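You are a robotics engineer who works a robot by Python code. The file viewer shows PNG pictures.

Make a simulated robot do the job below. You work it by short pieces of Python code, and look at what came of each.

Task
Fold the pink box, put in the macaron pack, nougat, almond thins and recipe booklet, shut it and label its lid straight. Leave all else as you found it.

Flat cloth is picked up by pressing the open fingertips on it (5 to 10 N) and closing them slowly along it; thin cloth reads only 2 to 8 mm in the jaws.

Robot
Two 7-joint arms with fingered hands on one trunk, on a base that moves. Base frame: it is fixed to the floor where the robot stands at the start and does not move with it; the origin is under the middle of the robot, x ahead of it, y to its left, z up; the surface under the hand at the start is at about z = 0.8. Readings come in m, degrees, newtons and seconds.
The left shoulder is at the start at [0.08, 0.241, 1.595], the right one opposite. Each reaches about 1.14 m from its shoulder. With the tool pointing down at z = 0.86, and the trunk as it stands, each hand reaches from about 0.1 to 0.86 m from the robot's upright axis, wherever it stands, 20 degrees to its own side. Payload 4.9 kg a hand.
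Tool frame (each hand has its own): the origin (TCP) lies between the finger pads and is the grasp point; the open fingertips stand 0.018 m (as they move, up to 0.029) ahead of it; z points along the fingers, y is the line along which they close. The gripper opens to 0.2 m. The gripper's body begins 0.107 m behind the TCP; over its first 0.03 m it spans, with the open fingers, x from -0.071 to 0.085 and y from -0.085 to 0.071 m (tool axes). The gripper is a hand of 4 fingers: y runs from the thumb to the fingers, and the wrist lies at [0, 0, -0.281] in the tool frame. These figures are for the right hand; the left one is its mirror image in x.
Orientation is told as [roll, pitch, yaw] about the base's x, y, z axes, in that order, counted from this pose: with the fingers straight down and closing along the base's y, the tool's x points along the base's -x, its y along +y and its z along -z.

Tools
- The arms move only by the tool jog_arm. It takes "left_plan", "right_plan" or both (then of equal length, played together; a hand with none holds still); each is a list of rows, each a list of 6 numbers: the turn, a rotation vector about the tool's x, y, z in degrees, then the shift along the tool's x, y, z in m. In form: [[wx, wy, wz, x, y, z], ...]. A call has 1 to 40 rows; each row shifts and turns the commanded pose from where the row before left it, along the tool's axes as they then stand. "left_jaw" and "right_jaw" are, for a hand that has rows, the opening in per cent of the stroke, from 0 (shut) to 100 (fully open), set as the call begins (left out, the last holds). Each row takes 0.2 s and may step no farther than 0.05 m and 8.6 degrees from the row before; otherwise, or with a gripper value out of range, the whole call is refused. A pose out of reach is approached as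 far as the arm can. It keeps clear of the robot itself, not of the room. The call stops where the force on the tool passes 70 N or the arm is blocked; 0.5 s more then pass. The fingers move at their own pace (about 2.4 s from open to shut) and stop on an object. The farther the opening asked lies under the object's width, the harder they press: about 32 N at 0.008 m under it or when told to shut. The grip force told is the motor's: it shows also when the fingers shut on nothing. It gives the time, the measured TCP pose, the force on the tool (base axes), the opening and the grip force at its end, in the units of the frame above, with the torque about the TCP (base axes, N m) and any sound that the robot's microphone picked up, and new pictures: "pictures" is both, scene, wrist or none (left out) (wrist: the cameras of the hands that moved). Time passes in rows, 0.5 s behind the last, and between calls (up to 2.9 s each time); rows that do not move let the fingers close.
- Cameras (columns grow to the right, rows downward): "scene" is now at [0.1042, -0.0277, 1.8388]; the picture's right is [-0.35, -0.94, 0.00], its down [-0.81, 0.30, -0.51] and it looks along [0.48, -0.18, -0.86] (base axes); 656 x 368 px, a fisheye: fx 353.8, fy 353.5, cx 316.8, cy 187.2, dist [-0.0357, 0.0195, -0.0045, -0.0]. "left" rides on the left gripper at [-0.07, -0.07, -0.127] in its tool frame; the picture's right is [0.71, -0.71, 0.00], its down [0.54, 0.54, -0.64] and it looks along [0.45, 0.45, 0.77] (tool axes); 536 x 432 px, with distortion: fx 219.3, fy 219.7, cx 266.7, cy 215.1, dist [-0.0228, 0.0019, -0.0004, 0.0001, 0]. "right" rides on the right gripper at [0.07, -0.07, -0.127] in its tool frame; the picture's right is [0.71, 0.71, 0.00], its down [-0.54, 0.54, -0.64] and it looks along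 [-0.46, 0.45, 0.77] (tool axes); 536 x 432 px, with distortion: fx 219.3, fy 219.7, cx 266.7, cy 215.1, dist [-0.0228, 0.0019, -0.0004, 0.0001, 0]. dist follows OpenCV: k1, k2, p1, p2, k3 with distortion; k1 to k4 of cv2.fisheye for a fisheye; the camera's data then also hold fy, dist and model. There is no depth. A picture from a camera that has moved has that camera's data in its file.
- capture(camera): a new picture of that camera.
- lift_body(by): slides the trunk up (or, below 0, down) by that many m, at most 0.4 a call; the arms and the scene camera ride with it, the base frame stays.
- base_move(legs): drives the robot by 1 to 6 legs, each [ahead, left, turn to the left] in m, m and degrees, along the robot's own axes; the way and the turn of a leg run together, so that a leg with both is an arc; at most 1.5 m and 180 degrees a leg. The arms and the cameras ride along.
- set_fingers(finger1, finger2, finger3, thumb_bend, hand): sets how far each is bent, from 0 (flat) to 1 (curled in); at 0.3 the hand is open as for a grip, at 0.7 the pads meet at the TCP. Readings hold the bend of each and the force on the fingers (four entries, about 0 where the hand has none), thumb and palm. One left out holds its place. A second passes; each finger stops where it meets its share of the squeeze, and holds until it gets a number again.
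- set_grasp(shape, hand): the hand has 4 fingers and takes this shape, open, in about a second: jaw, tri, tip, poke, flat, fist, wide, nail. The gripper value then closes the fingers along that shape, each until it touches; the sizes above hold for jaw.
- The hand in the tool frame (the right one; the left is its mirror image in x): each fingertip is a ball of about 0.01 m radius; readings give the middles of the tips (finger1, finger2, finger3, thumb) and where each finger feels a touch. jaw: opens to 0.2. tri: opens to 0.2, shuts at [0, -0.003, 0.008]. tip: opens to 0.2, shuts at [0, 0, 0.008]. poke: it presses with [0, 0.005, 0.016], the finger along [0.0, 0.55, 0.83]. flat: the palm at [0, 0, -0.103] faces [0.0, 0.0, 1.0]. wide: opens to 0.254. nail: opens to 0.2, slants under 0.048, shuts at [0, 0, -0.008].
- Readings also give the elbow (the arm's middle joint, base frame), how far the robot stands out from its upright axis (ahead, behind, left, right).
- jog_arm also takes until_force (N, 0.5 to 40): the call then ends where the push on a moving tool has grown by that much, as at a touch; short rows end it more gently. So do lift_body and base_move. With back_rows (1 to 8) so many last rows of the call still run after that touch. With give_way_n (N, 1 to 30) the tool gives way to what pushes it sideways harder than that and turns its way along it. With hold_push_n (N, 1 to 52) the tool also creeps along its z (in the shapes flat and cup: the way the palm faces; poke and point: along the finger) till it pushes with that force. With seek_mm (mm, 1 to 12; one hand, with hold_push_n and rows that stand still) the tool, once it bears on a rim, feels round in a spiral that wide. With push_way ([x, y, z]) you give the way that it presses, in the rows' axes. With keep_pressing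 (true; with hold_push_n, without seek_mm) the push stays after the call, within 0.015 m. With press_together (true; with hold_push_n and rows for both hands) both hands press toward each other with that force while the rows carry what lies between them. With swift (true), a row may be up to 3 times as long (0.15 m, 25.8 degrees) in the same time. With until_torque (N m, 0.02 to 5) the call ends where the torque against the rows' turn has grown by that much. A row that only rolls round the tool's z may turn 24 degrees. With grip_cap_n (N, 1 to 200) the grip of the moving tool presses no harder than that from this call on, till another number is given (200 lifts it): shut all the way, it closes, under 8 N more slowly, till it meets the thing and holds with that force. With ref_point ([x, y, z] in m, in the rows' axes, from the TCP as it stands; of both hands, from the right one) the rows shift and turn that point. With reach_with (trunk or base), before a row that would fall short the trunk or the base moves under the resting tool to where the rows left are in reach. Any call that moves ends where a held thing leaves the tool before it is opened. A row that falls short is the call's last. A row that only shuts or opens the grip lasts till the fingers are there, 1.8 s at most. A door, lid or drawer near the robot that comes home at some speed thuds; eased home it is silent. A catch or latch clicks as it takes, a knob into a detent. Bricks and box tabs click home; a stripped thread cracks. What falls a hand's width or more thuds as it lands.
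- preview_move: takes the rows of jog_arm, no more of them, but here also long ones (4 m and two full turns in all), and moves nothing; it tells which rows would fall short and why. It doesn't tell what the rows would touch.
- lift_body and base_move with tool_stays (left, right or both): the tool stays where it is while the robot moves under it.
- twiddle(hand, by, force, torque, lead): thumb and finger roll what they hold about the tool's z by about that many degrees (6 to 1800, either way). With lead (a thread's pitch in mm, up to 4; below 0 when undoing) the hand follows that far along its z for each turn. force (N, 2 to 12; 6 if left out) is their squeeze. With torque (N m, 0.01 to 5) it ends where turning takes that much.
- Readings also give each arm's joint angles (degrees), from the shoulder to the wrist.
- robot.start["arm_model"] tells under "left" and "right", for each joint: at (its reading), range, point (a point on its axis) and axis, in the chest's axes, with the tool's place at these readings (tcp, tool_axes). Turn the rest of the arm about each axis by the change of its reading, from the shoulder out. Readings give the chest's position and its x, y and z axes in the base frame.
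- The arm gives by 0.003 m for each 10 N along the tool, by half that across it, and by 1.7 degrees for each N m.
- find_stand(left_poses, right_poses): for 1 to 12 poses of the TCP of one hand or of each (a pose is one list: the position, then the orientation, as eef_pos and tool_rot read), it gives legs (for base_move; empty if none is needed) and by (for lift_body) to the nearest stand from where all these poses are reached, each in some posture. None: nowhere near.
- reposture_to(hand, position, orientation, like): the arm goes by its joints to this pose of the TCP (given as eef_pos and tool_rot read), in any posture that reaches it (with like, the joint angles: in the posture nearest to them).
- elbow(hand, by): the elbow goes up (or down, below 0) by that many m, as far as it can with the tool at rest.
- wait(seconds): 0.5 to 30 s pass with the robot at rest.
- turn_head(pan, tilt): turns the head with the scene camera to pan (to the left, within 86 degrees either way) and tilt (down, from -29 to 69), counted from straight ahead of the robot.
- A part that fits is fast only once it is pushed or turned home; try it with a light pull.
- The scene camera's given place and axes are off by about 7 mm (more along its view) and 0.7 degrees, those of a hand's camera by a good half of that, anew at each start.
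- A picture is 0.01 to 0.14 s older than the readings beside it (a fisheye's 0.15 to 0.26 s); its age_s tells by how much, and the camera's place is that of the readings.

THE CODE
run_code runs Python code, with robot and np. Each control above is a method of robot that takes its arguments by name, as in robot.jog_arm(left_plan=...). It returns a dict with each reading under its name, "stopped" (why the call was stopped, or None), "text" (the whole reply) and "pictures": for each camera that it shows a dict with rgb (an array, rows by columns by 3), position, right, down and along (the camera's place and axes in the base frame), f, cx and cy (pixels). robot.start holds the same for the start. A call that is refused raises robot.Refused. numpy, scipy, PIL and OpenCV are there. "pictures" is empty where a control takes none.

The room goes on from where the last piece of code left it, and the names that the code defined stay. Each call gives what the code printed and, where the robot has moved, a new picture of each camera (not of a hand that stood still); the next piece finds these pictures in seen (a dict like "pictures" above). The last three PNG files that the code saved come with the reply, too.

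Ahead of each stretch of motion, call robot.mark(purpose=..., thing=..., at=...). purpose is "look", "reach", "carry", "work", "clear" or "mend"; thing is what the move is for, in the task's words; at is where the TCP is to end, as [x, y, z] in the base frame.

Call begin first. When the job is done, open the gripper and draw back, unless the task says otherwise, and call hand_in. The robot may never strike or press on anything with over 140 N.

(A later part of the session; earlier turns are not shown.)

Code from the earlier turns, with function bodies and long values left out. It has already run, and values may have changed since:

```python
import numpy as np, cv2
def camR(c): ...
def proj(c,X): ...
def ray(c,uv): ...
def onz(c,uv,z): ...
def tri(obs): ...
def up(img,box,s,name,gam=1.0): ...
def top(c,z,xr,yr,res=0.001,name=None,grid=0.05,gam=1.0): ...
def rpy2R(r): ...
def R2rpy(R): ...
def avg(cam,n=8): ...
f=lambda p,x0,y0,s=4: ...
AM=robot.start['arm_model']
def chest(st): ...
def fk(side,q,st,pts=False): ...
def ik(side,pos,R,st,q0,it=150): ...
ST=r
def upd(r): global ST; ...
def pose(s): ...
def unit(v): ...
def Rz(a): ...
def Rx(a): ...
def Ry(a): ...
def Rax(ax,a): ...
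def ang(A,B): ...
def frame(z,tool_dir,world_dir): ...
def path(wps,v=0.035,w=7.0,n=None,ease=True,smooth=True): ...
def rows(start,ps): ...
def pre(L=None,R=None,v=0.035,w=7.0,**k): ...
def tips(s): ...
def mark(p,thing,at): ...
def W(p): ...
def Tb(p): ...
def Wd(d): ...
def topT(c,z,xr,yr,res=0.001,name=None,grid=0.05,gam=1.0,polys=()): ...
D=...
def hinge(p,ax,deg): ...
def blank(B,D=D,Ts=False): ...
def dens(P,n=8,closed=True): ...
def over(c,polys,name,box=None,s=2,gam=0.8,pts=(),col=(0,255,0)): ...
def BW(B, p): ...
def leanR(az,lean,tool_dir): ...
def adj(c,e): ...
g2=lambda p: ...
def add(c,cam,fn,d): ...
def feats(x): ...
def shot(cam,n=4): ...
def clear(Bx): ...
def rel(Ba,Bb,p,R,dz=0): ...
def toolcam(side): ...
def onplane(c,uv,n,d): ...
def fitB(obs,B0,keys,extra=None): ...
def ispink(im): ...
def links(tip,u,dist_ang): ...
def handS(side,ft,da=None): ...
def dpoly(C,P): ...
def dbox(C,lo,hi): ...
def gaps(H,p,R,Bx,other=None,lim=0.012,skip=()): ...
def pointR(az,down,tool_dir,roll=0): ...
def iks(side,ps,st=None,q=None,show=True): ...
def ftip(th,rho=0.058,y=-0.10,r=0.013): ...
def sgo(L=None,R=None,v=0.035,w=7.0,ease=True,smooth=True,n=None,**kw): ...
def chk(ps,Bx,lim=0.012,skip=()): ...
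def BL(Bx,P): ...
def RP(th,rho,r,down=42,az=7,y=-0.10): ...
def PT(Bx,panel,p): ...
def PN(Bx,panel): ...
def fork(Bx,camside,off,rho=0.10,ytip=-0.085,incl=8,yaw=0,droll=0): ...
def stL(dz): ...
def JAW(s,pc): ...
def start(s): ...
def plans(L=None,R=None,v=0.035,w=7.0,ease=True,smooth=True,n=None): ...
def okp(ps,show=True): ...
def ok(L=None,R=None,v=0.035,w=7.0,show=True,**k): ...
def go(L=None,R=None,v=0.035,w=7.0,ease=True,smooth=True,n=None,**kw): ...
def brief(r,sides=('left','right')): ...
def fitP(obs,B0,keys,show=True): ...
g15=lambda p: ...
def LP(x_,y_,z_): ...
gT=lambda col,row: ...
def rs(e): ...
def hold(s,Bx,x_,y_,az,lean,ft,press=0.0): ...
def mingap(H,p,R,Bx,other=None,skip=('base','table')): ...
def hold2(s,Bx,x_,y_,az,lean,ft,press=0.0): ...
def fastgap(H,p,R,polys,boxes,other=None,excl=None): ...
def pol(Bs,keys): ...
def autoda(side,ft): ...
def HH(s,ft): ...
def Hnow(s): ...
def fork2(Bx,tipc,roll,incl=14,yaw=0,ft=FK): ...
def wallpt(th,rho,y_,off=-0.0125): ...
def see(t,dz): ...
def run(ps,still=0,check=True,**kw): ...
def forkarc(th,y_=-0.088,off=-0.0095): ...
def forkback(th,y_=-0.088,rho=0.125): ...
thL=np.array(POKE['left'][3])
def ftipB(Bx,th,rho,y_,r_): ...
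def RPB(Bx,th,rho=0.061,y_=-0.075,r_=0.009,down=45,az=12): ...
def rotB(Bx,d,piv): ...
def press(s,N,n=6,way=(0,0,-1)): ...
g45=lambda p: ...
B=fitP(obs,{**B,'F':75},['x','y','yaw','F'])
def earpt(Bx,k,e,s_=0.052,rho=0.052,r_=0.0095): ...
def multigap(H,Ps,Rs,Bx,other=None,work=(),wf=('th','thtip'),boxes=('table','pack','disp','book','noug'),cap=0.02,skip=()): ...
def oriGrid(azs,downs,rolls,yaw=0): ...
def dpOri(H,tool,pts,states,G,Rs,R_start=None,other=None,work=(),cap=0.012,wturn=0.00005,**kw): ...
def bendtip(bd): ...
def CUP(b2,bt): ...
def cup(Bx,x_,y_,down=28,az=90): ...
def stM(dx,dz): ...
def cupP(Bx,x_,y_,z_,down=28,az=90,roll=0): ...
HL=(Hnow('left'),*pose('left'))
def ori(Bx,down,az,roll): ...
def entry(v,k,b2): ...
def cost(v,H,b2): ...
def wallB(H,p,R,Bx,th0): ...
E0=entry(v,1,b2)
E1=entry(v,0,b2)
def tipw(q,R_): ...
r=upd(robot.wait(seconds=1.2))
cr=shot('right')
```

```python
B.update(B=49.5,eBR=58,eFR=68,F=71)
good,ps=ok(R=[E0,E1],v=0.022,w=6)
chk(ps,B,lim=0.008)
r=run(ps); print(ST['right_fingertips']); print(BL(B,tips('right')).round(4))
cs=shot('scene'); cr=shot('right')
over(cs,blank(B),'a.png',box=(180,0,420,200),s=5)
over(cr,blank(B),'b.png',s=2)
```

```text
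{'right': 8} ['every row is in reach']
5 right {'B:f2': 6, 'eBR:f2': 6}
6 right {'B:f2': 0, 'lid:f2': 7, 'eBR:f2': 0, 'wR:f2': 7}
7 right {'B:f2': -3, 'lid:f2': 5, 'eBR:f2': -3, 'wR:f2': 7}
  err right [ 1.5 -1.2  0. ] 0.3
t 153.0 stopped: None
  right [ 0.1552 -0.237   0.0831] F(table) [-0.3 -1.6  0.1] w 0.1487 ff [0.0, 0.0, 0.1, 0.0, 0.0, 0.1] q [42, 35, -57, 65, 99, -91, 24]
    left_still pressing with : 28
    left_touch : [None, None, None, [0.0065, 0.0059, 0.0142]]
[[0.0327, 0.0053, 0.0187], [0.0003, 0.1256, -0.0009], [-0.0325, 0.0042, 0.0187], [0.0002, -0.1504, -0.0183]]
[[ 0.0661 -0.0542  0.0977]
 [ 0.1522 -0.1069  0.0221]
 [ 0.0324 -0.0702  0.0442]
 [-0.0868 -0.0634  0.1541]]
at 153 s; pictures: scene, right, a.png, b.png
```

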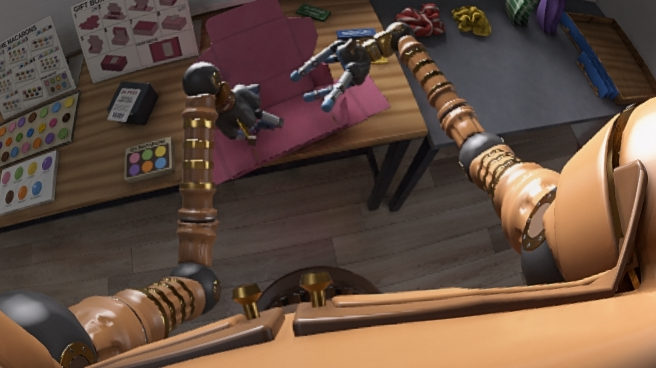

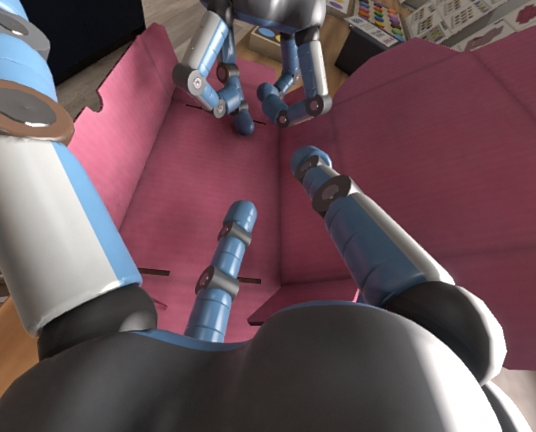

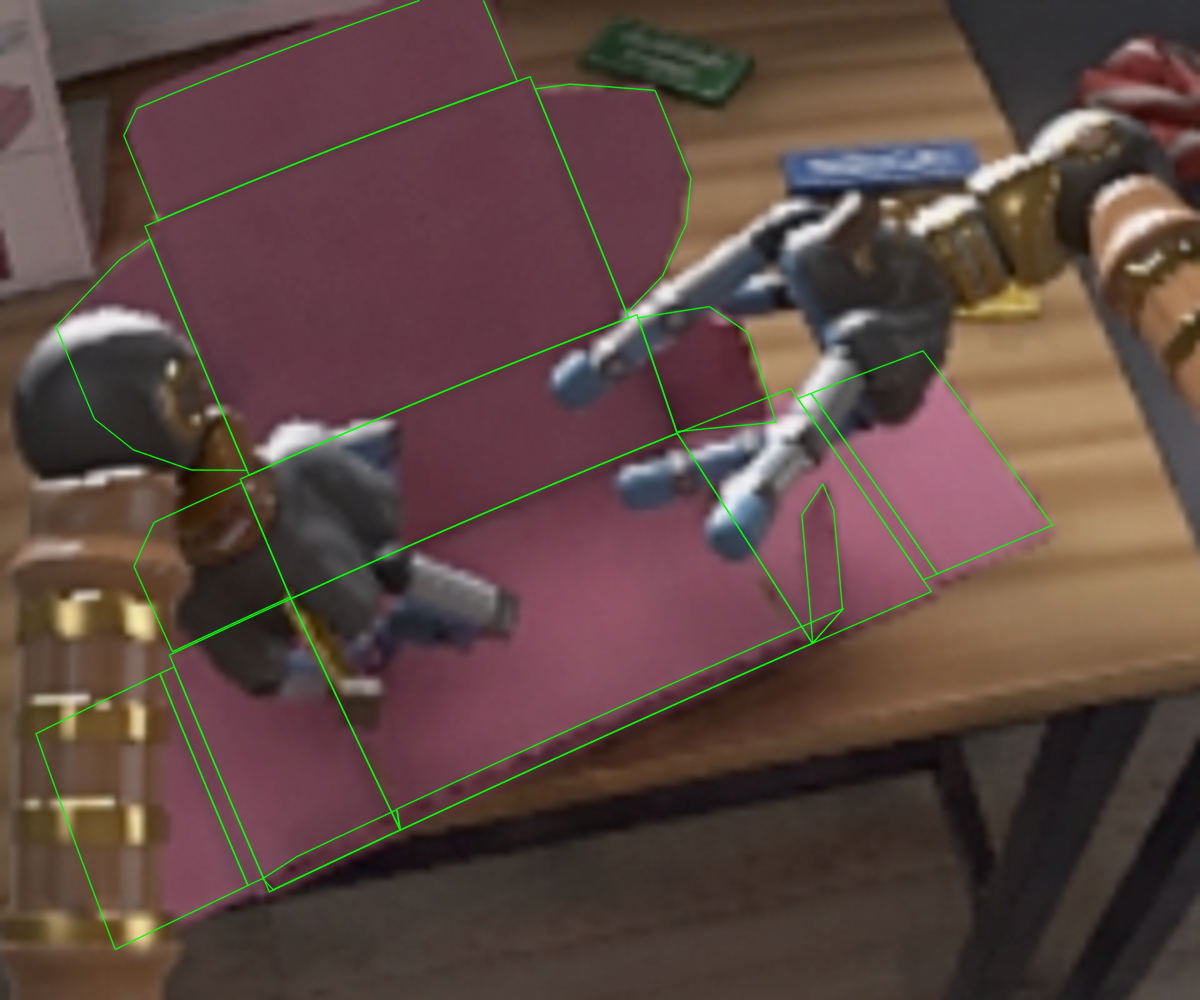

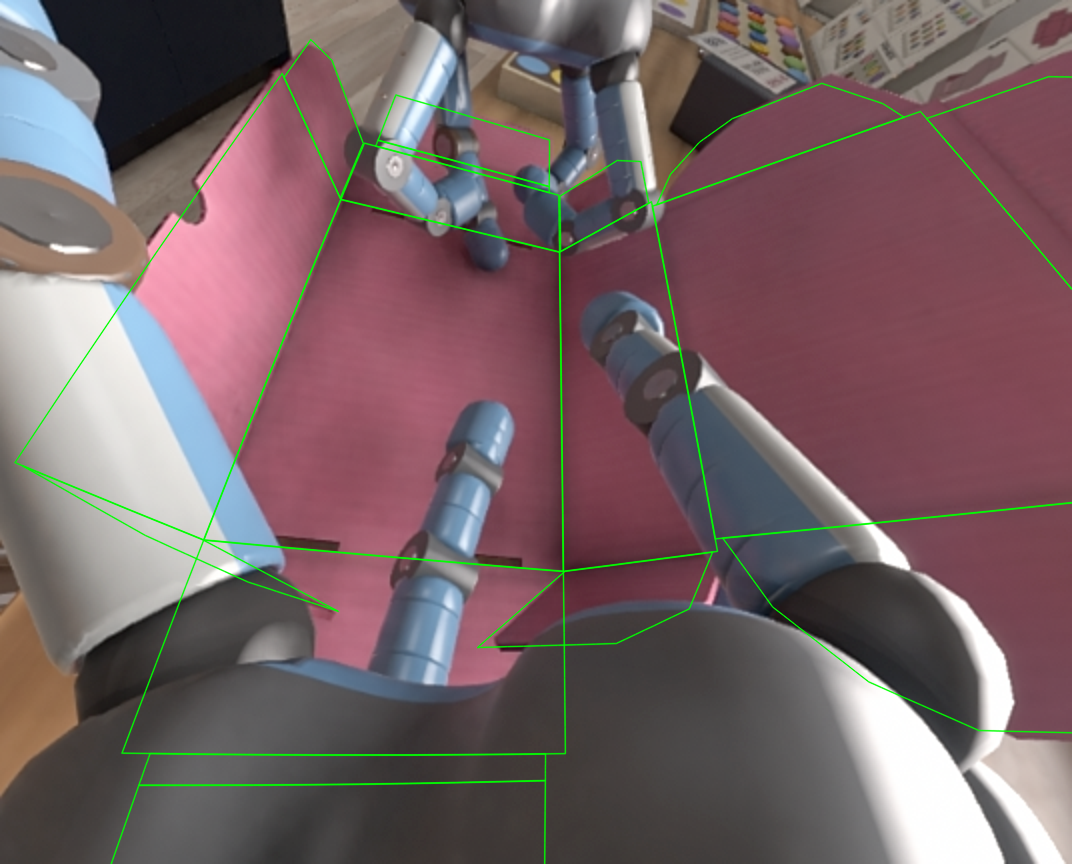

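```python
H=HH('right',ST['right_fingertips']); F3=np.array(ST['right_fingertips'][2])
M0=cupP(B,0.008,-0.080,0.028,24,89,14)
C0=cupP(B,0.0045,-0.087,0.0150,26)
good,ps=ok(R=[M0,C0],v=0.008,w=4)
for p,R in ps['right']:
    th=wallB(H,p,R,B,50); Bx={**B,'B':th}
    print(th,BL(B,p+R@F3).round(3),BL(B,p+R@np.array(ST['right_fingertips'][1])).round(3),gaps(H,p,R,Bx,HL,lim=0.005))
```

```text
{'right': 10} ['every row is in reach']
50 [ 0.029 -0.071  0.043] [ 0.15  -0.106  0.024] {}
50 [ 0.023 -0.073  0.04 ] [ 0.146 -0.105  0.027] {'B:f2': 5, 'eBR:f2': 5}
50 [ 0.018 -0.075  0.036] [ 0.141 -0.103  0.03 ] {'B:f2': -1, 'lid:f2': 5, 'eBR:f2': -1}
54.0 [ 0.013 -0.077  0.033] [ 0.138 -0.102  0.034] {'B:f2': -2, 'lid:f2': 4, 'eBR:f2': -2, 'wR:f2': 5}
60.0 [ 0.009 -0.079  0.03 ] [ 0.135 -0.1    0.037] {'B:f2': -1, 'lid:f2': 5, 'eBR:f2': -1, 'wR:f2': 4}
64.0 [ 0.007 -0.081  0.026] [ 0.132 -0.098  0.041] {'B:f2': -2, 'lid:f2': 4, 'eBR:f2': -2, 'wR:f2': 2}
68.0 [ 0.005 -0.083  0.023] [ 0.13  -0.095  0.045] {'B:f2': -2, 'lid:f2': 2, 'eBR:f2': -2, 'wR:f2': 0}
71.0 [ 0.004 -0.085  0.019] [ 0.128 -0.093  0.048] {'B:f2': -2, 'lid:f2': 1, 'eBR:f2': -2, 'wR:f2': -2}
73.0 [ 0.004 -0.086  0.017] [ 0.127 -0.091  0.052] {'base:f3tip': 4, 'B:f2': -2, 'lid:f2': 0, 'eBR:f2': -2, 'wR:f2': -4}
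74.0 [ 0.004 -0.087  0.015] [ 0.126 -0.09   0.053] {'base:f3': 4, 'base:f3tip': 2, 'B:f2': -2, 'lid:f2': 0, 'eBR:f2': -1, 'wR:f2': -5, 'table:f3tip': 5}
at 153 s; pictures: scene
```

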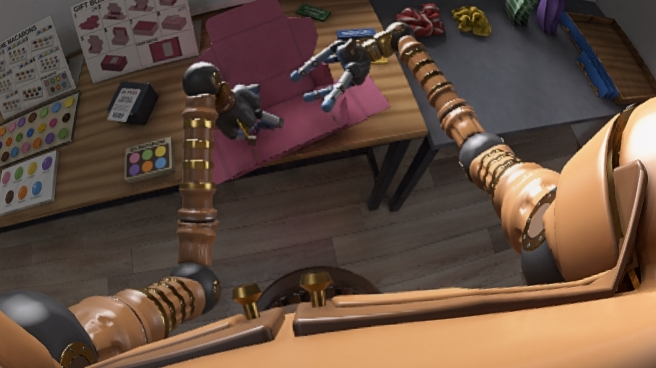

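```python
M0=cupP(B,0.009,-0.080,0.028,20.5,89,14)
C0=cupP(B,0.0045,-0.089,0.0140,21)
good,ps=ok(R=[M0,C0],v=0.008,w=4)
for p,R in ps['right'][-4:]:
    th=wallB(H,p,R,B,50); Bx={**B,'B':th}
    print(th,BL(B,p+R@F3).round(3),BL(B,p+R@np.array(ST['right_fingertips'][1])).round(3),gaps(H,p,R,Bx,HL,lim=0.005))
mark('work','back wall of the pink box',C0[0])
r=run(ps); print(ST['right_fingertips']); print(BL(B,tips('right')).round(4))
cs=shot('scene'); cr=shot('right')
over(cs,blank({**B,'B':70}),'a.png',box=(180,0,420,200),s=5)
over(cr,blank({**B,'B':70}),'b.png',s=2)
```

```text
{'right': 10} ['every row is in reach']
64.0 [ 0.006 -0.083  0.023] [ 0.131 -0.098  0.044] {'B:f2': -2, 'lid:f2': 4, 'eBR:f2': -2, 'wR:f2': 4}
68.0 [ 0.005 -0.086  0.019] [ 0.128 -0.097  0.047] {'B:f2': -1, 'lid:f2': 4, 'eBR:f2': -1, 'wR:f2': 3}
70.0 [ 0.004 -0.088  0.016] [ 0.127 -0.096  0.05 ] {'base:f3': 4, 'base:f3tip': 3, 'B:f2': -2, 'lid:f2': 3, 'eFR:f3': 5, 'eBR:f2': -2, 'wR:f2': 2}
71.0 [ 0.004 -0.089  0.014] [ 0.126 -0.096  0.052] {'base:f3': 2, 'base:f3tip': 1, 'B:f2': -2, 'lid:f2': 3, 'eFR:f3': 5, 'eBR:f2': -2, 'wR:f2': 1, 'table:f3': 5, 'table:f3tip': 4}
  err right [-0.9 -0.2  1.3] 0.1
t 155.5 stopped: None
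  right [ 0.1162 -0.2636  0.0563] F(table) [ 2.  -1.4  0.5] w 0.1487 ff [0.1, 2.0, 0.0, 0.0, 0.0, 0.0] q [46, 33, -59, 66, 96, -97, -8]
    left_still pressing with : 28
    left_touch : [None, None, None, [0.0059, 0.0078, 0.0152]]
    right_touch : [None, [0.0033, 0.109, -0.0302], None, None]
[[0.0327, 0.0053, 0.0187], [-0.0004, 0.1282, -0.0024], [-0.0325, 0.0042, 0.0187], [0.0002, -0.1504, -0.0183]]
[[ 0.0047 -0.0656  0.0761]
 [ 0.1276 -0.0974  0.0529]
 [ 0.0036 -0.089   0.0153]
 [-0.1511 -0.1115  0.0589]]
at 156 s; pictures: scene, right, a.png, b.png
```

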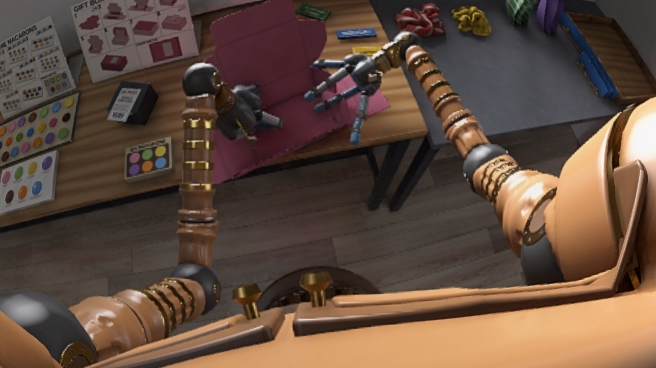

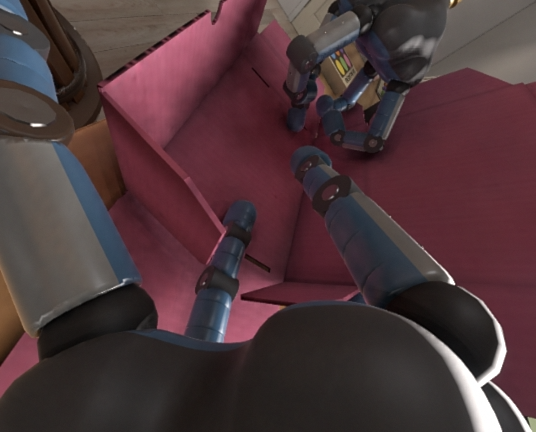

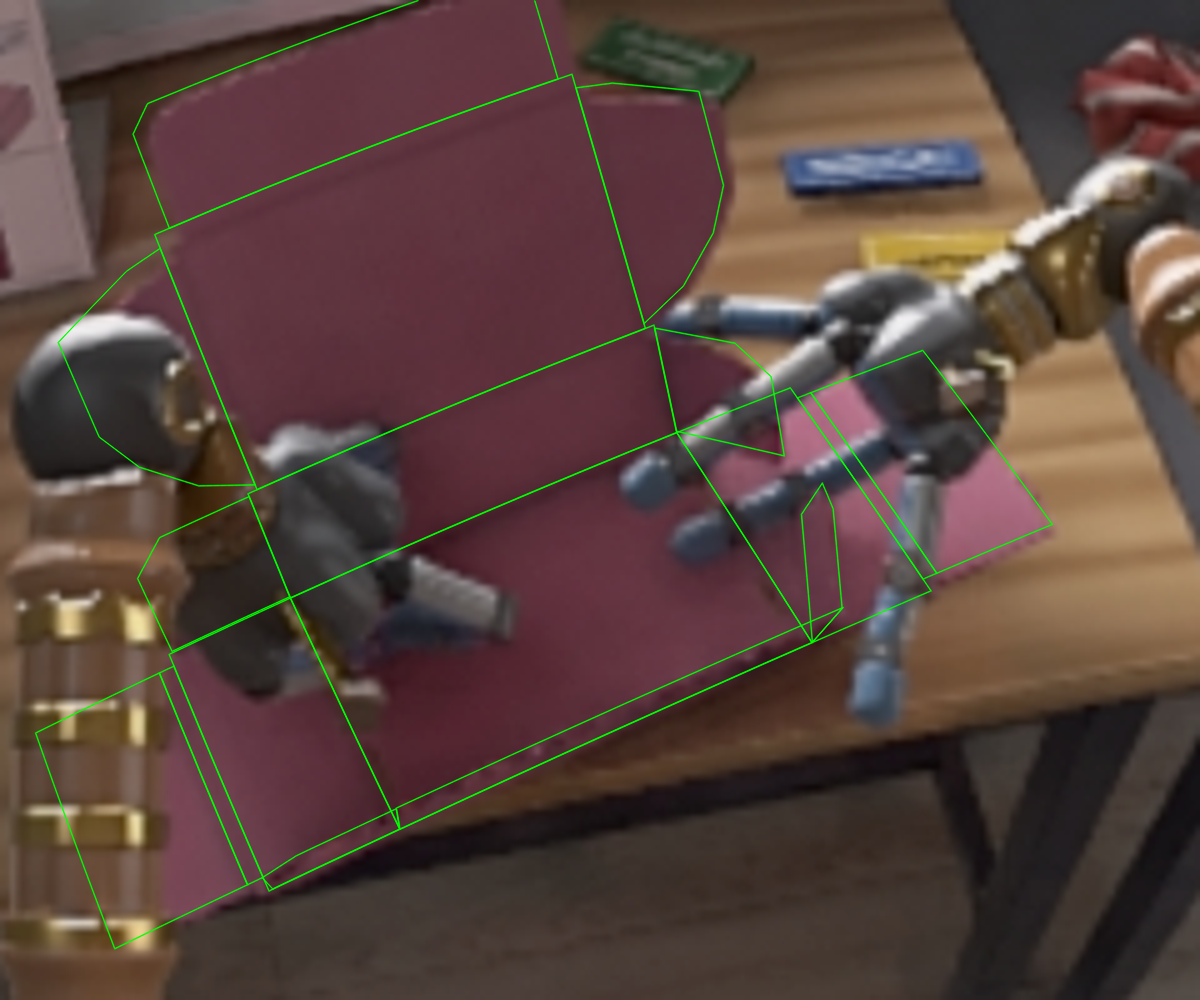

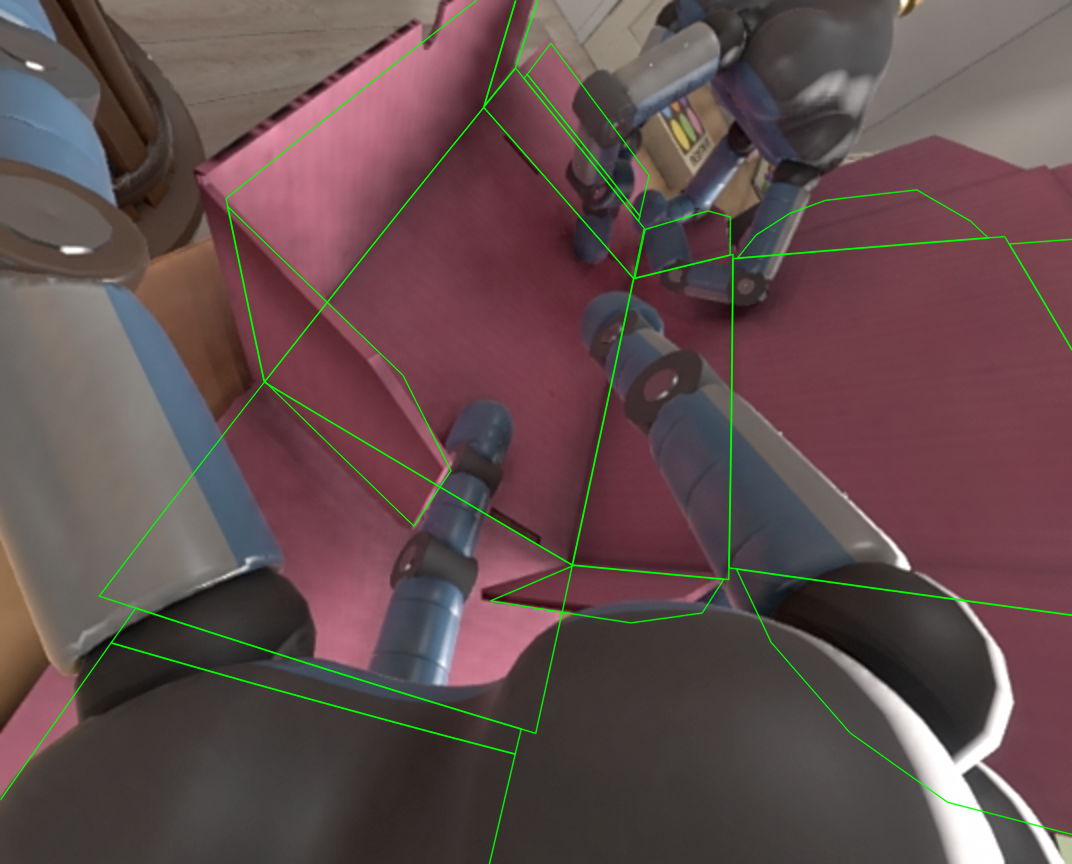

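```python
mark('work','floor of the pink box',pose('right')[0]-[0,0,0.005])
r=press('right',10,n=5); print(ST['right_fingertips']); print(BL(B,tips('right')).round(4)); print(ang(pose('right')[1],C0[1]))
```

```text
t 157.4 stopped: None
  right [ 0.1168 -0.2637  0.0447] F(table) [ 1.4 -0.8  1.5] w 0.1487 ff [0.0, 1.1, 4.4, 0.0, 0.1, 0.0] q [46, 33, -58, 65, 95, -96, -9]
    left_still pressing with : 28
    left_touch : [None, None, None, [0.0057, 0.007, 0.0155]]
    right_still pressing with : 10
    right_touch : [None, [0.0004, 0.1072, -0.027], [-0.0465, 0.0039, -0.0025], None]
[[0.0327, 0.0053, 0.0187], [-0.0061, 0.1278, -0.0007], [-0.0276, 0.0029, 0.0184], [0.0002, -0.1504, -0.0183]]
[[ 0.0053 -0.0658  0.0644]
 [ 0.1277 -0.0985  0.0357]
 [ 0.003  -0.0879  0.0083]
 [-0.1506 -0.1113  0.0469]]
0.40927892899430623
at 157 s; pictures: scene, right
```

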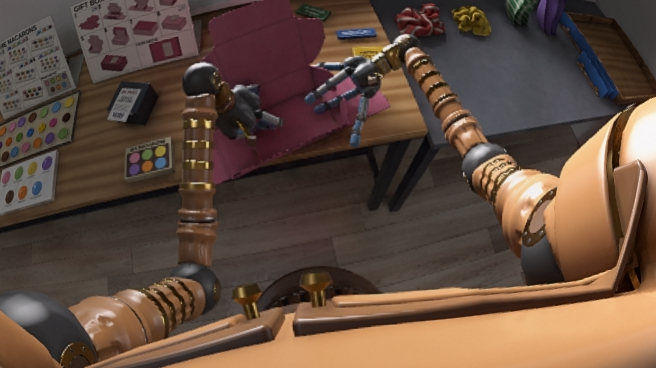

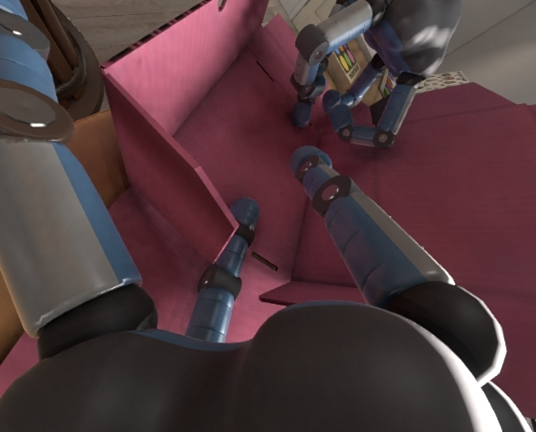

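```python
r=upd(robot.wait(seconds=1.0)); brief(r); print(ST['right_fingertips']); print(BL(B,tips('right')).round(4))
print(gaps(HH('right',ST['right_fingertips']),*pose('right'),{**B,'B':72},lim=0.012))
print(ST['right_torque'])
```

```text
t 158.4 stopped: None
  left [ 0.097  -0.0776  0.0165] F(table) [ 2.   0.4 27.4] w 0.0 ff [0.0, 0.1, 0.0, 0.0, 26.3, 0.0] q [-8, 10, -5, 104, 14, -103, -7]
  right [ 0.118  -0.2644  0.0429] F(table) [ 2.  -1.7  5.5] w 0.1487 ff [0.0, 0.7, 7.4, 0.0, 0.1, 0.0] q [45, 33, -58, 64, 95, -96, -10]
    left_still pressing with : 28
    left_touch : [None, None, None, [0.0056, 0.0083, 0.0151]]
    right_still pressing with : 10
    right_touch : [None, [0.0, 0.105, -0.0263], [-0.0443, 0.0026, -0.0042], None]
[[0.0327, 0.0053, 0.0187], [-0.0088, 0.1242, 0.0008], [-0.0254, 0.0019, 0.0175], [0.0002, -0.1504, -0.0183]]
[[ 0.006  -0.0667  0.0626]
 [ 0.1252 -0.0983  0.0313]
 [ 0.003  -0.0889  0.0089]
 [-0.1495 -0.1131  0.0447]]
{'base:f3': -3, 'base:f3tip': -4, 'B:f2': 2, 'lid:f2': 9, 'eFR:f3': 7, 'eBR:f2': 2, 'eBR:f3': 9, 'oR:f3': 0, 'tR:f3': 7, 'iR:f3': 8, 'table:f3': -1, 'table:f3tip': -2}
[-0.21, -0.06, 0.0]
at 158 s; pictures: scene
```

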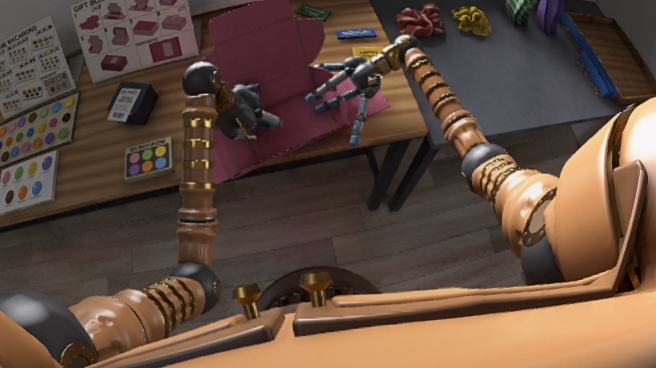

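```python
p,R=pose('right'); cpt=np.array([-0.0443,0.0026,-0.0042]); P=p+R@cpt
Hn=HH('right',ST['right_fingertips'])
for dn in (19,18,17,16):
    R2=ori(B,dn,90,0); print(dn,gaps(Hn,P-R2@cpt,R2,{**B,'B':72},lim=0.016,skip=('table',)))
R2=ori(B,17.5,90,0); tgt=(P-R2@cpt,R2)
good,ps=ok(R=[tgt],w=2,ease=False)
r=run(ps); print(ST['right_fingertips'],ST['right_torque']); print(BL(B,tips('right')).round(4))
```

```text
19 {'base:f3': -2, 'base:f3tip': -3, 'B:f2': 3, 'lid:f2': 9, 'eFR:f3': 7, 'eBR:f2': 3, 'eBR:f3': 9, 'oR:f3': 0, 'tR:f3': 3, 'iR:f3': 4, 'iR:palm': 7, 'wR:f2': 9}
18 {'base:f3': -2, 'base:f3tip': -3, 'B:f2': 4, 'lid:f2': 9, 'eFR:f3': 8, 'eBR:f2': 4, 'eBR:f3': 9, 'oR:f3': 0, 'tR:f3': 2, 'iR:f3': 3, 'iR:palm': 5, 'wR:f2': 9}
17 {'base:f3': -2, 'base:f3tip': -2, 'B:f2': 4, 'lid:f2': 9, 'eFR:f3': 8, 'eBR:f2': 4, 'eBR:f3': 9, 'oR:f3': -1, 'tR:f3': 1, 'iR:f3': 1, 'iR:palm': 3, 'wR:f2': 9}
16 {'base:f3': -1, 'base:f3tip': -2, 'B:f2': 5, 'lid:f2': 9, 'eFR:f3': 8, 'eBR:f2': 5, 'eBR:f3': 9, 'oR:f3': -1, 'tR:f3': -1, 'iR:f3': -1, 'iR:palm': 1}
{'right': 2} ['every row is in reach']
  err right [-0.6  2.4 -0.2] 1.1
t 159.6 stopped: None
  right [ 0.1183 -0.2645  0.044 ] F(table) [ 1.3 -0.2 14.7] w 0.1478 ff [0.1, 0.6, 15.2, 0.1, 0.0, 0.0] q [44, 33, -57, 60, 98, -97, -12]
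    left_still pressing with : 28
    left_touch : [None, None, None, [0.006, 0.0076, 0.0156]]
    right_touch : [None, [-0.0009, 0.1073, -0.023], [-0.0579, 0.0008, -0.0441], None]
[[0.0327, 0.0053, 0.0187], [-0.0084, 0.1244, 0.0014], [-0.0235, 0.0016, 0.0172], [-0.0005, -0.1483, -0.0168]] [-0.87, -0.03, 0.01]
[[ 0.0066 -0.068   0.065 ]
 [ 0.1256 -0.098   0.0315]
 [ 0.0028 -0.0874  0.0122]
 [-0.1472 -0.1117  0.045 ]]
at 160 s; pictures: scene
```

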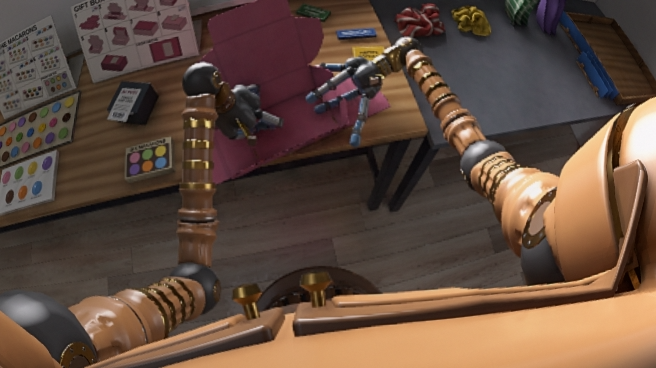

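```python
r=press('right',22,n=4); print(ST['right_fingertips'],ST['right_torque']); print(BL(B,tips('right')).round(4))
cs=shot('scene'); cr=shot('right'); cl=shot('left')
B.update(B=70,lid=-5)
over(cs,blank(B),'a.png',box=(180,0,420,200),s=5,gam=0.6)
over(cr,blank(B),'b.png',s=2,gam=0.6)
over(cl,blank(B),'c.png',s=2,gam=0.6)
```

```text
t 160.9 stopped: None
  right [ 0.1193 -0.2658  0.0424] F(table) [ 0.1  0.2 19.1] w 0.1477 ff [0.0, 0.6, 20.3, 0.1, 0.1, 0.0] q [44, 33, -57, 61, 97, -97, -12]
    left_still pressing with : 28
    left_touch : [None, None, None, [0.0059, 0.0056, 0.0148]]
    right_still pressing with : 22
    right_touch : [None, [-0.001, 0.1071, -0.0235], [-0.0556, -0.0001, -0.0437], None]
[[0.0327, 0.0053, 0.0187], [-0.0084, 0.1244, 0.0014], [-0.0221, 0.0012, 0.017], [-0.0005, -0.1483, -0.0168]] [-1.16, -0.03, -0.07]
[[ 0.0072 -0.0694  0.0632]
 [ 0.1262 -0.0996  0.0299]
 [ 0.003  -0.0889  0.012 ]
 [-0.1465 -0.1132  0.0435]]
at 161 s; pictures: scene, a.png, b.png, c.png
```

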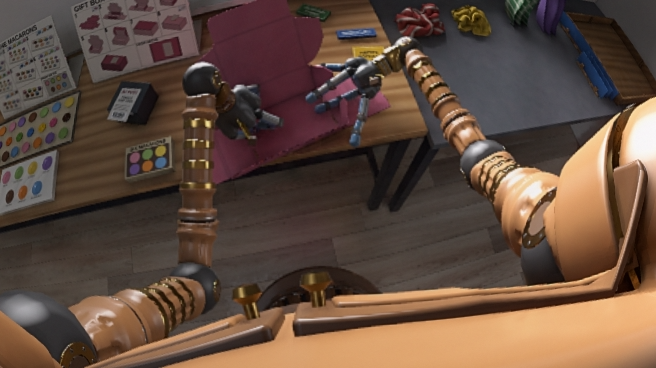

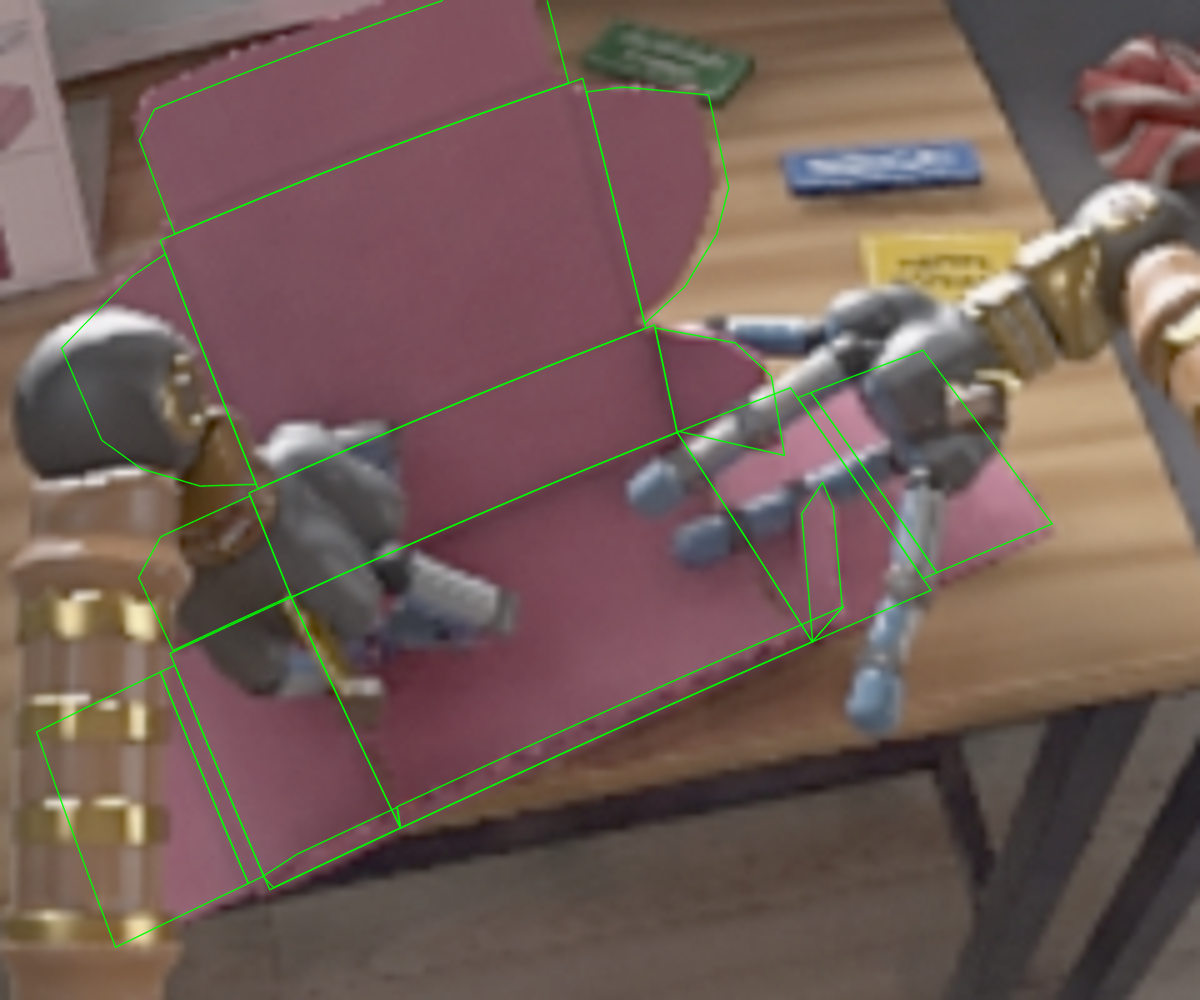

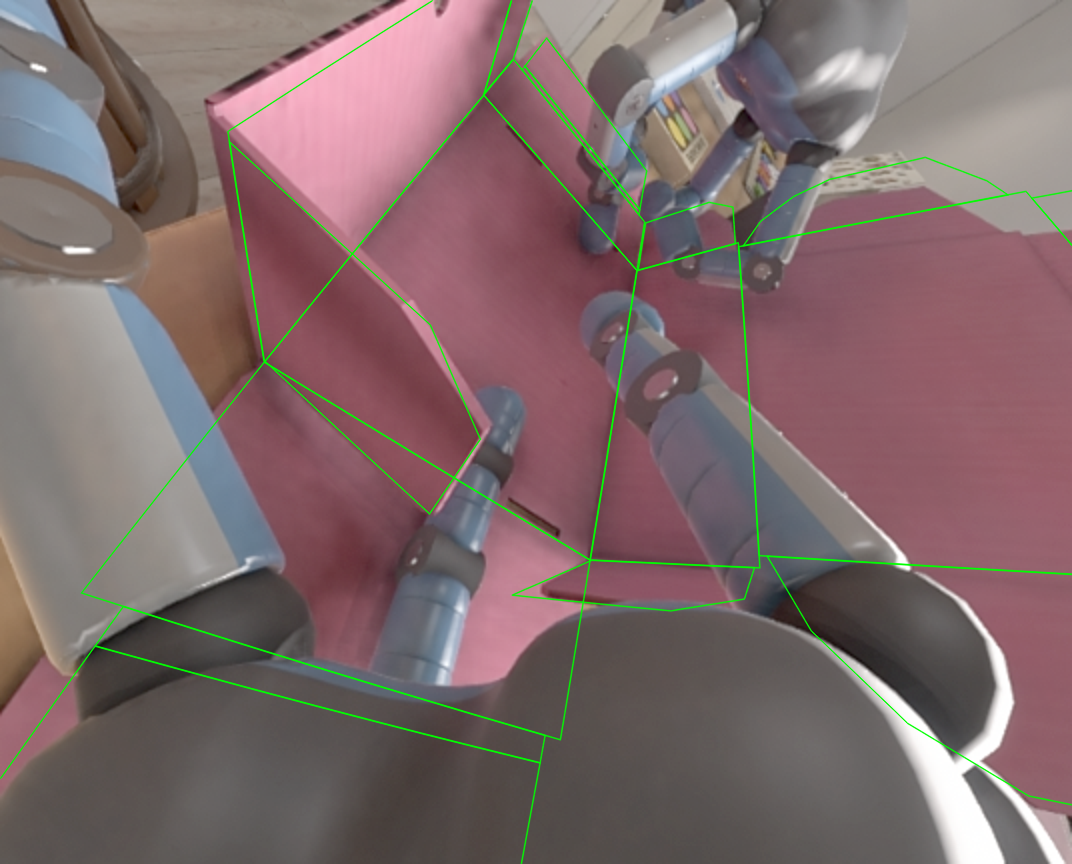

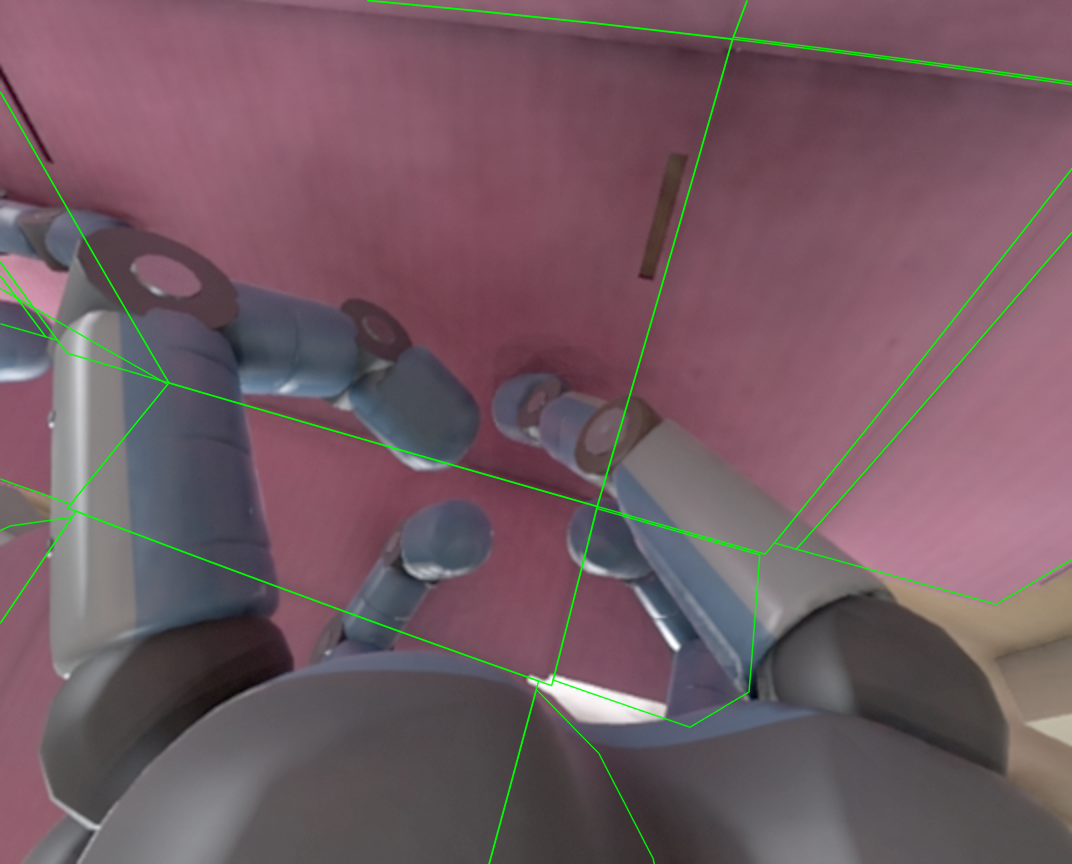

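```python
a,b,h=D['a'],D['b'],D['h']; l0=a+h; l1=l0+D['lid']
def z2(p): return (np.array(p,float)+0.5)/2-0.5
def z5(p,x0=180,y0=0): return (np.array(p,float)+0.5)/5-0.5+[x0,y0]
obs=[(cs,'wR',(l0+.122,-(D['lb']+D['wing'])),z5((687,92))),(cr,'wL',(l0+.122,(D['lb']+D['wing'])),z2((925,187))),(cr,'lid',(l1,D['lb']),z2((1020,232))),
(cr,'eBR',(a+.001,-(b+D['ear'])),z2((543,594))),(cl,'B',(l0,b),z2((547,679))),(cr,'F',(-a-h,-b),z2((212,104))),(cr,'eFR',(-a-.001,-(b+D['ear'])),z2((435,513)))]
B=fitP(obs,B,['B','lid','eBR','F','eFR'])
HLp=HH('left',[[-0.033,0,-0.035],[0,0.033,-0.035],[0.033,0,-0.035],[0,0.002,0.007]]) if False else Hnow('left')
HR=(HH('right',ST['right_fingertips']),*pose('right'))
print(ST['left_fingertips'])
G,Rs=oriGrid([-110,-95,-80,-65,-50],[25,35,45,55,65],[-60,-40,-20,0,20,40,60],yaw=B['yaw'])
es=[0,25,50,75,100,125]
pts=[earpt(B,'eBL',0,s_=0.097,rho=0.045,r_=0.016),earpt(B,'eBL',0,s_=0.056,rho=0.045,r_=0.016)]+[earpt(B,'eBL',e,s_=0.056,rho=0.047) for e in es]
sts=[B,B]+[{**B,'eBL':e} for e in es]
wBL=dpOri(HLp,thL,pts,sts,G,Rs,pose('left')[1],HR,work=('eBL',))
```

```text
res [ 0.9 -1.  -4.1  0.3 -5.5 -1.8 -0.  -0.   2.3  0.5 -0.4  9.4 -1.8 -1.6] {'B': 59.1345, 'lid': 2.4468, 'eBR': 59.2769, 'F': 68.699, 'eFR': 68.3}
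[[-0.0344, 0.0003, -0.0401], [0.0, 0.0351, -0.039], [0.0335, 0.0001, -0.0391], [0.0005, 0.0049, 0.0039]]
[((-95, 55, 20), 20), ((-95, 55, 20), 12), ((-110, 45, 0), 8), ((-110, 45, 0), 11), ((-95, 45, 0), 13), ((-65, 55, 40), 14), ((-65, 55, 40), 16), ((-65, 55, 40), 18)]
at 161 s; pictures: none, as the robot has not moved
```

```python
B.update(B=60,lid=0,F=69,eFR=68,eBR=59)
ftL=[[-0.0344,0.0003,-0.0401],[0,0.0351,-0.039],[0.0335,0.0001,-0.0391],[0.0,0.002,0.007]]
HLp=handS('left',ftL,[None,None,None,30])
G,Rs=oriGrid([-115,-100,-85,-70,-55],[30,38,46,54,62],[-30,-15,0,15,30,45,60],yaw=B['yaw'])
j=int(np.argmin([ang(pose('left')[1],R_) for R_ in Rs])); print(G[j],ang(pose('left')[1],Rs[j]))
es=[0,25,50,75,100,125]
pts=[earpt(B,'eBL',0,s_=0.097,rho=0.045,r_=0.016),earpt(B,'eBL',0,s_=0.056,rho=0.045,r_=0.016)]+[earpt(B,'eBL',e,s_=0.056,rho=0.047) for e in es]
sts=[B,B]+[{**B,'eBL':e} for e in es]
wBL=dpOri(HLp,thL,pts,sts,G,Rs,pose('left')[1],HR,work=('eBL',),wturn=0.00012,cap=0.01)
B2={**B,'eBL':60}
es=[0,25,50,75,100,130]
pts=[earpt(B2,'eFL',0,s_=0.097,rho=0.05,r_=0.017),earpt(B2,'eFL',0,s_=0.056,rho=0.05,r_=0.017)]+[earpt(B2,'eFL',e,s_=0.056,rho=0.048) for e in es]
sts=[B2,B2]+[{**B2,'eFL':e} for e in es]
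wFL=dpOri(HLp,thL,pts,sts,G,Rs,wBL[-1][1],HR,work=('eFL',),wturn=0.00012,cap=0.01)
for w_ in (wBL,wFL):
    print([BL(B,p+R@thL).round(3).tolist() for p,R in w_])
q=iks('left',path([pose('left')]+wBL,0.02,5)); q=iks('left',path([wBL[-1]]+wFL,0.02,5),q=q); print(AM['left']['range'])
```

```text
(-70, 62, -30) 12.218144023608655
[((-85, 54, 15), 20), ((-85, 54, 15), 12), ((-85, 46, 15), 7), ((-85, 46, 15), 11), ((-70, 46, 30), 13), ((-70, 46, 30), 15), ((-70, 46, 30), 17), ((-70, 46, 30), 14)]
[((-70, 54, 0), 20), ((-70, 54, 0), 17), ((-70, 54, 0), 10), ((-70, 54, 0), 13), ((-70, 54, 0), 15), ((-70, 54, 0), 16), ((-70, 54, 0), 16), ((-70, 54, 0), 12)]
[[0.117, 0.218, 0.031], [0.117, 0.177, 0.031], [0.113, 0.177, 0.036], [0.091, 0.176, 0.048], [0.073, 0.165, 0.059], [0.06, 0.145, 0.067], [0.055, 0.121, 0.069], [0.06, 0.097, 0.066]]
[[-0.115, 0.218, 0.041], [-0.115, 0.177, 0.041], [-0.107, 0.177, 0.041], [-0.084, 0.176, 0.05], [-0.064, 0.165, 0.058], [-0.05, 0.145, 0.063], [-0.045, 0.121, 0.065], [-0.052, 0.093, 0.062]]
left ik [  2.   2.  -3. 112.  35. -85. -79.] err 0.0001
left ik [  3.  -8. -12. 125.  24. -91. -41.] err 0.0002
[[-107.0, 107.0], [-66.0, 124.0], [-147.0, 147.0], [2.0, 147.0], [-164.0, 164.0], [-115.0, 115.0], [-172.0, 172.0]]
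at 161 s; pictures: none, as the robot has not moved
```

```python
def oL(az,dn,ro): return pointR(B['yaw']+az,dn,(0,-1),ro)
def tl(q,R_): return (BW(B,q)-R_@thL,R_)
print(BL(B,tips('left')[3]))
Ra=oL(-84,50,15)
t1=[tl([0.028,0.10,0.04],pose('left')[1]),tl([0.045,0.19,0.05],oL(-78,58,-5)),tl([0.09,0.235,0.042],Ra),tl([0.119,0.222,0.036],Ra)]
good,ps=ok(L=t1,v=0.03,w=7)
def chkL(ps,Bx,H=None,lim=0.012,dz=0,skip=()):
    for i,(p,R) in enumerate(ps['left']):
        g_=gaps(H or HLp,p-[0,0,dz],R,Bx(i) if callable(Bx) else Bx,HR,lim=lim,skip=skip)
        if g_: print(i,g_)
chkL(ps,B); print('low'); chkL(ps,B,dz=0.008)
```

```text
[0.0323 0.0862 0.0102]
{'left': 13} ['every row is in reach']
0 {'base:thtip': 9, 'table:thtip': 9}
low
0 {'base:th': 8, 'base:thtip': 1, 'table:th': 9, 'table:thtip': 4}
at 161 s; pictures: scene
```

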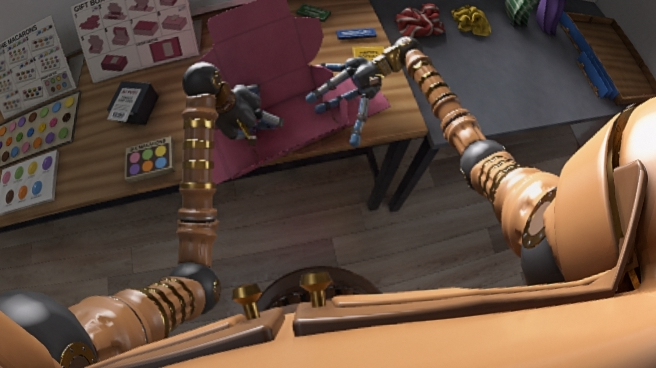

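```python
mark('reach','back-left ear of the pink box',t1[-1][0])
r=run(ps); print(BL(B,tips('left')[3]),ST['left_fingertips']); brief(r,('right',))
cs=shot('scene'); cl=shot('left'); cr=shot('right')
over(cs,blank(B),'a.png',box=(160,0,400,200),s=5,gam=0.6)
over(cl,blank(B),'b.png',s=2,gam=0.6)
over(cr,blank(B),'c.png',s=2,gam=0.6)
```

```text
err left [ -4.2  -0.4 -13.1] 1.1
t 164.1 stopped: None
  left [0.1461 0.0784 0.031 ] F(table) [-0.3  0.4  0.8] w 0.0 ff [0.0, 0.0, 0.1, 0.0, 0.0, 0.0] q [10, 12, 6, 96, 39, -102, -90]
    right_still pressing with : 22
    right_touch : [None, [-0.0019, 0.1081, -0.024], [-0.0559, 0.0002, -0.0442], None]
[0.1158 0.2247 0.02  ] [[-0.0344, 0.0003, -0.0401], [0.0, 0.0351, -0.039], [0.0335, 0.0001, -0.0391], [0.0004, -0.0015, 0.0079]]
t 164.1 stopped: None
  right [ 0.1203 -0.2636  0.041 ] F(table) [-0.8 -0.7 21.6] w 0.1477 ff [0.1, 0.6, 22.1, 0.1, 0.1, 0.0] q [44, 33, -57, 61, 97, -96, -11]
    right_still pressing with : 22
    right_touch : [None, [-0.0019, 0.1081, -0.024], [-0.0559, 0.0002, -0.0442], None]
at 164 s; pictures: scene, left, a.png, b.png, c.png
```

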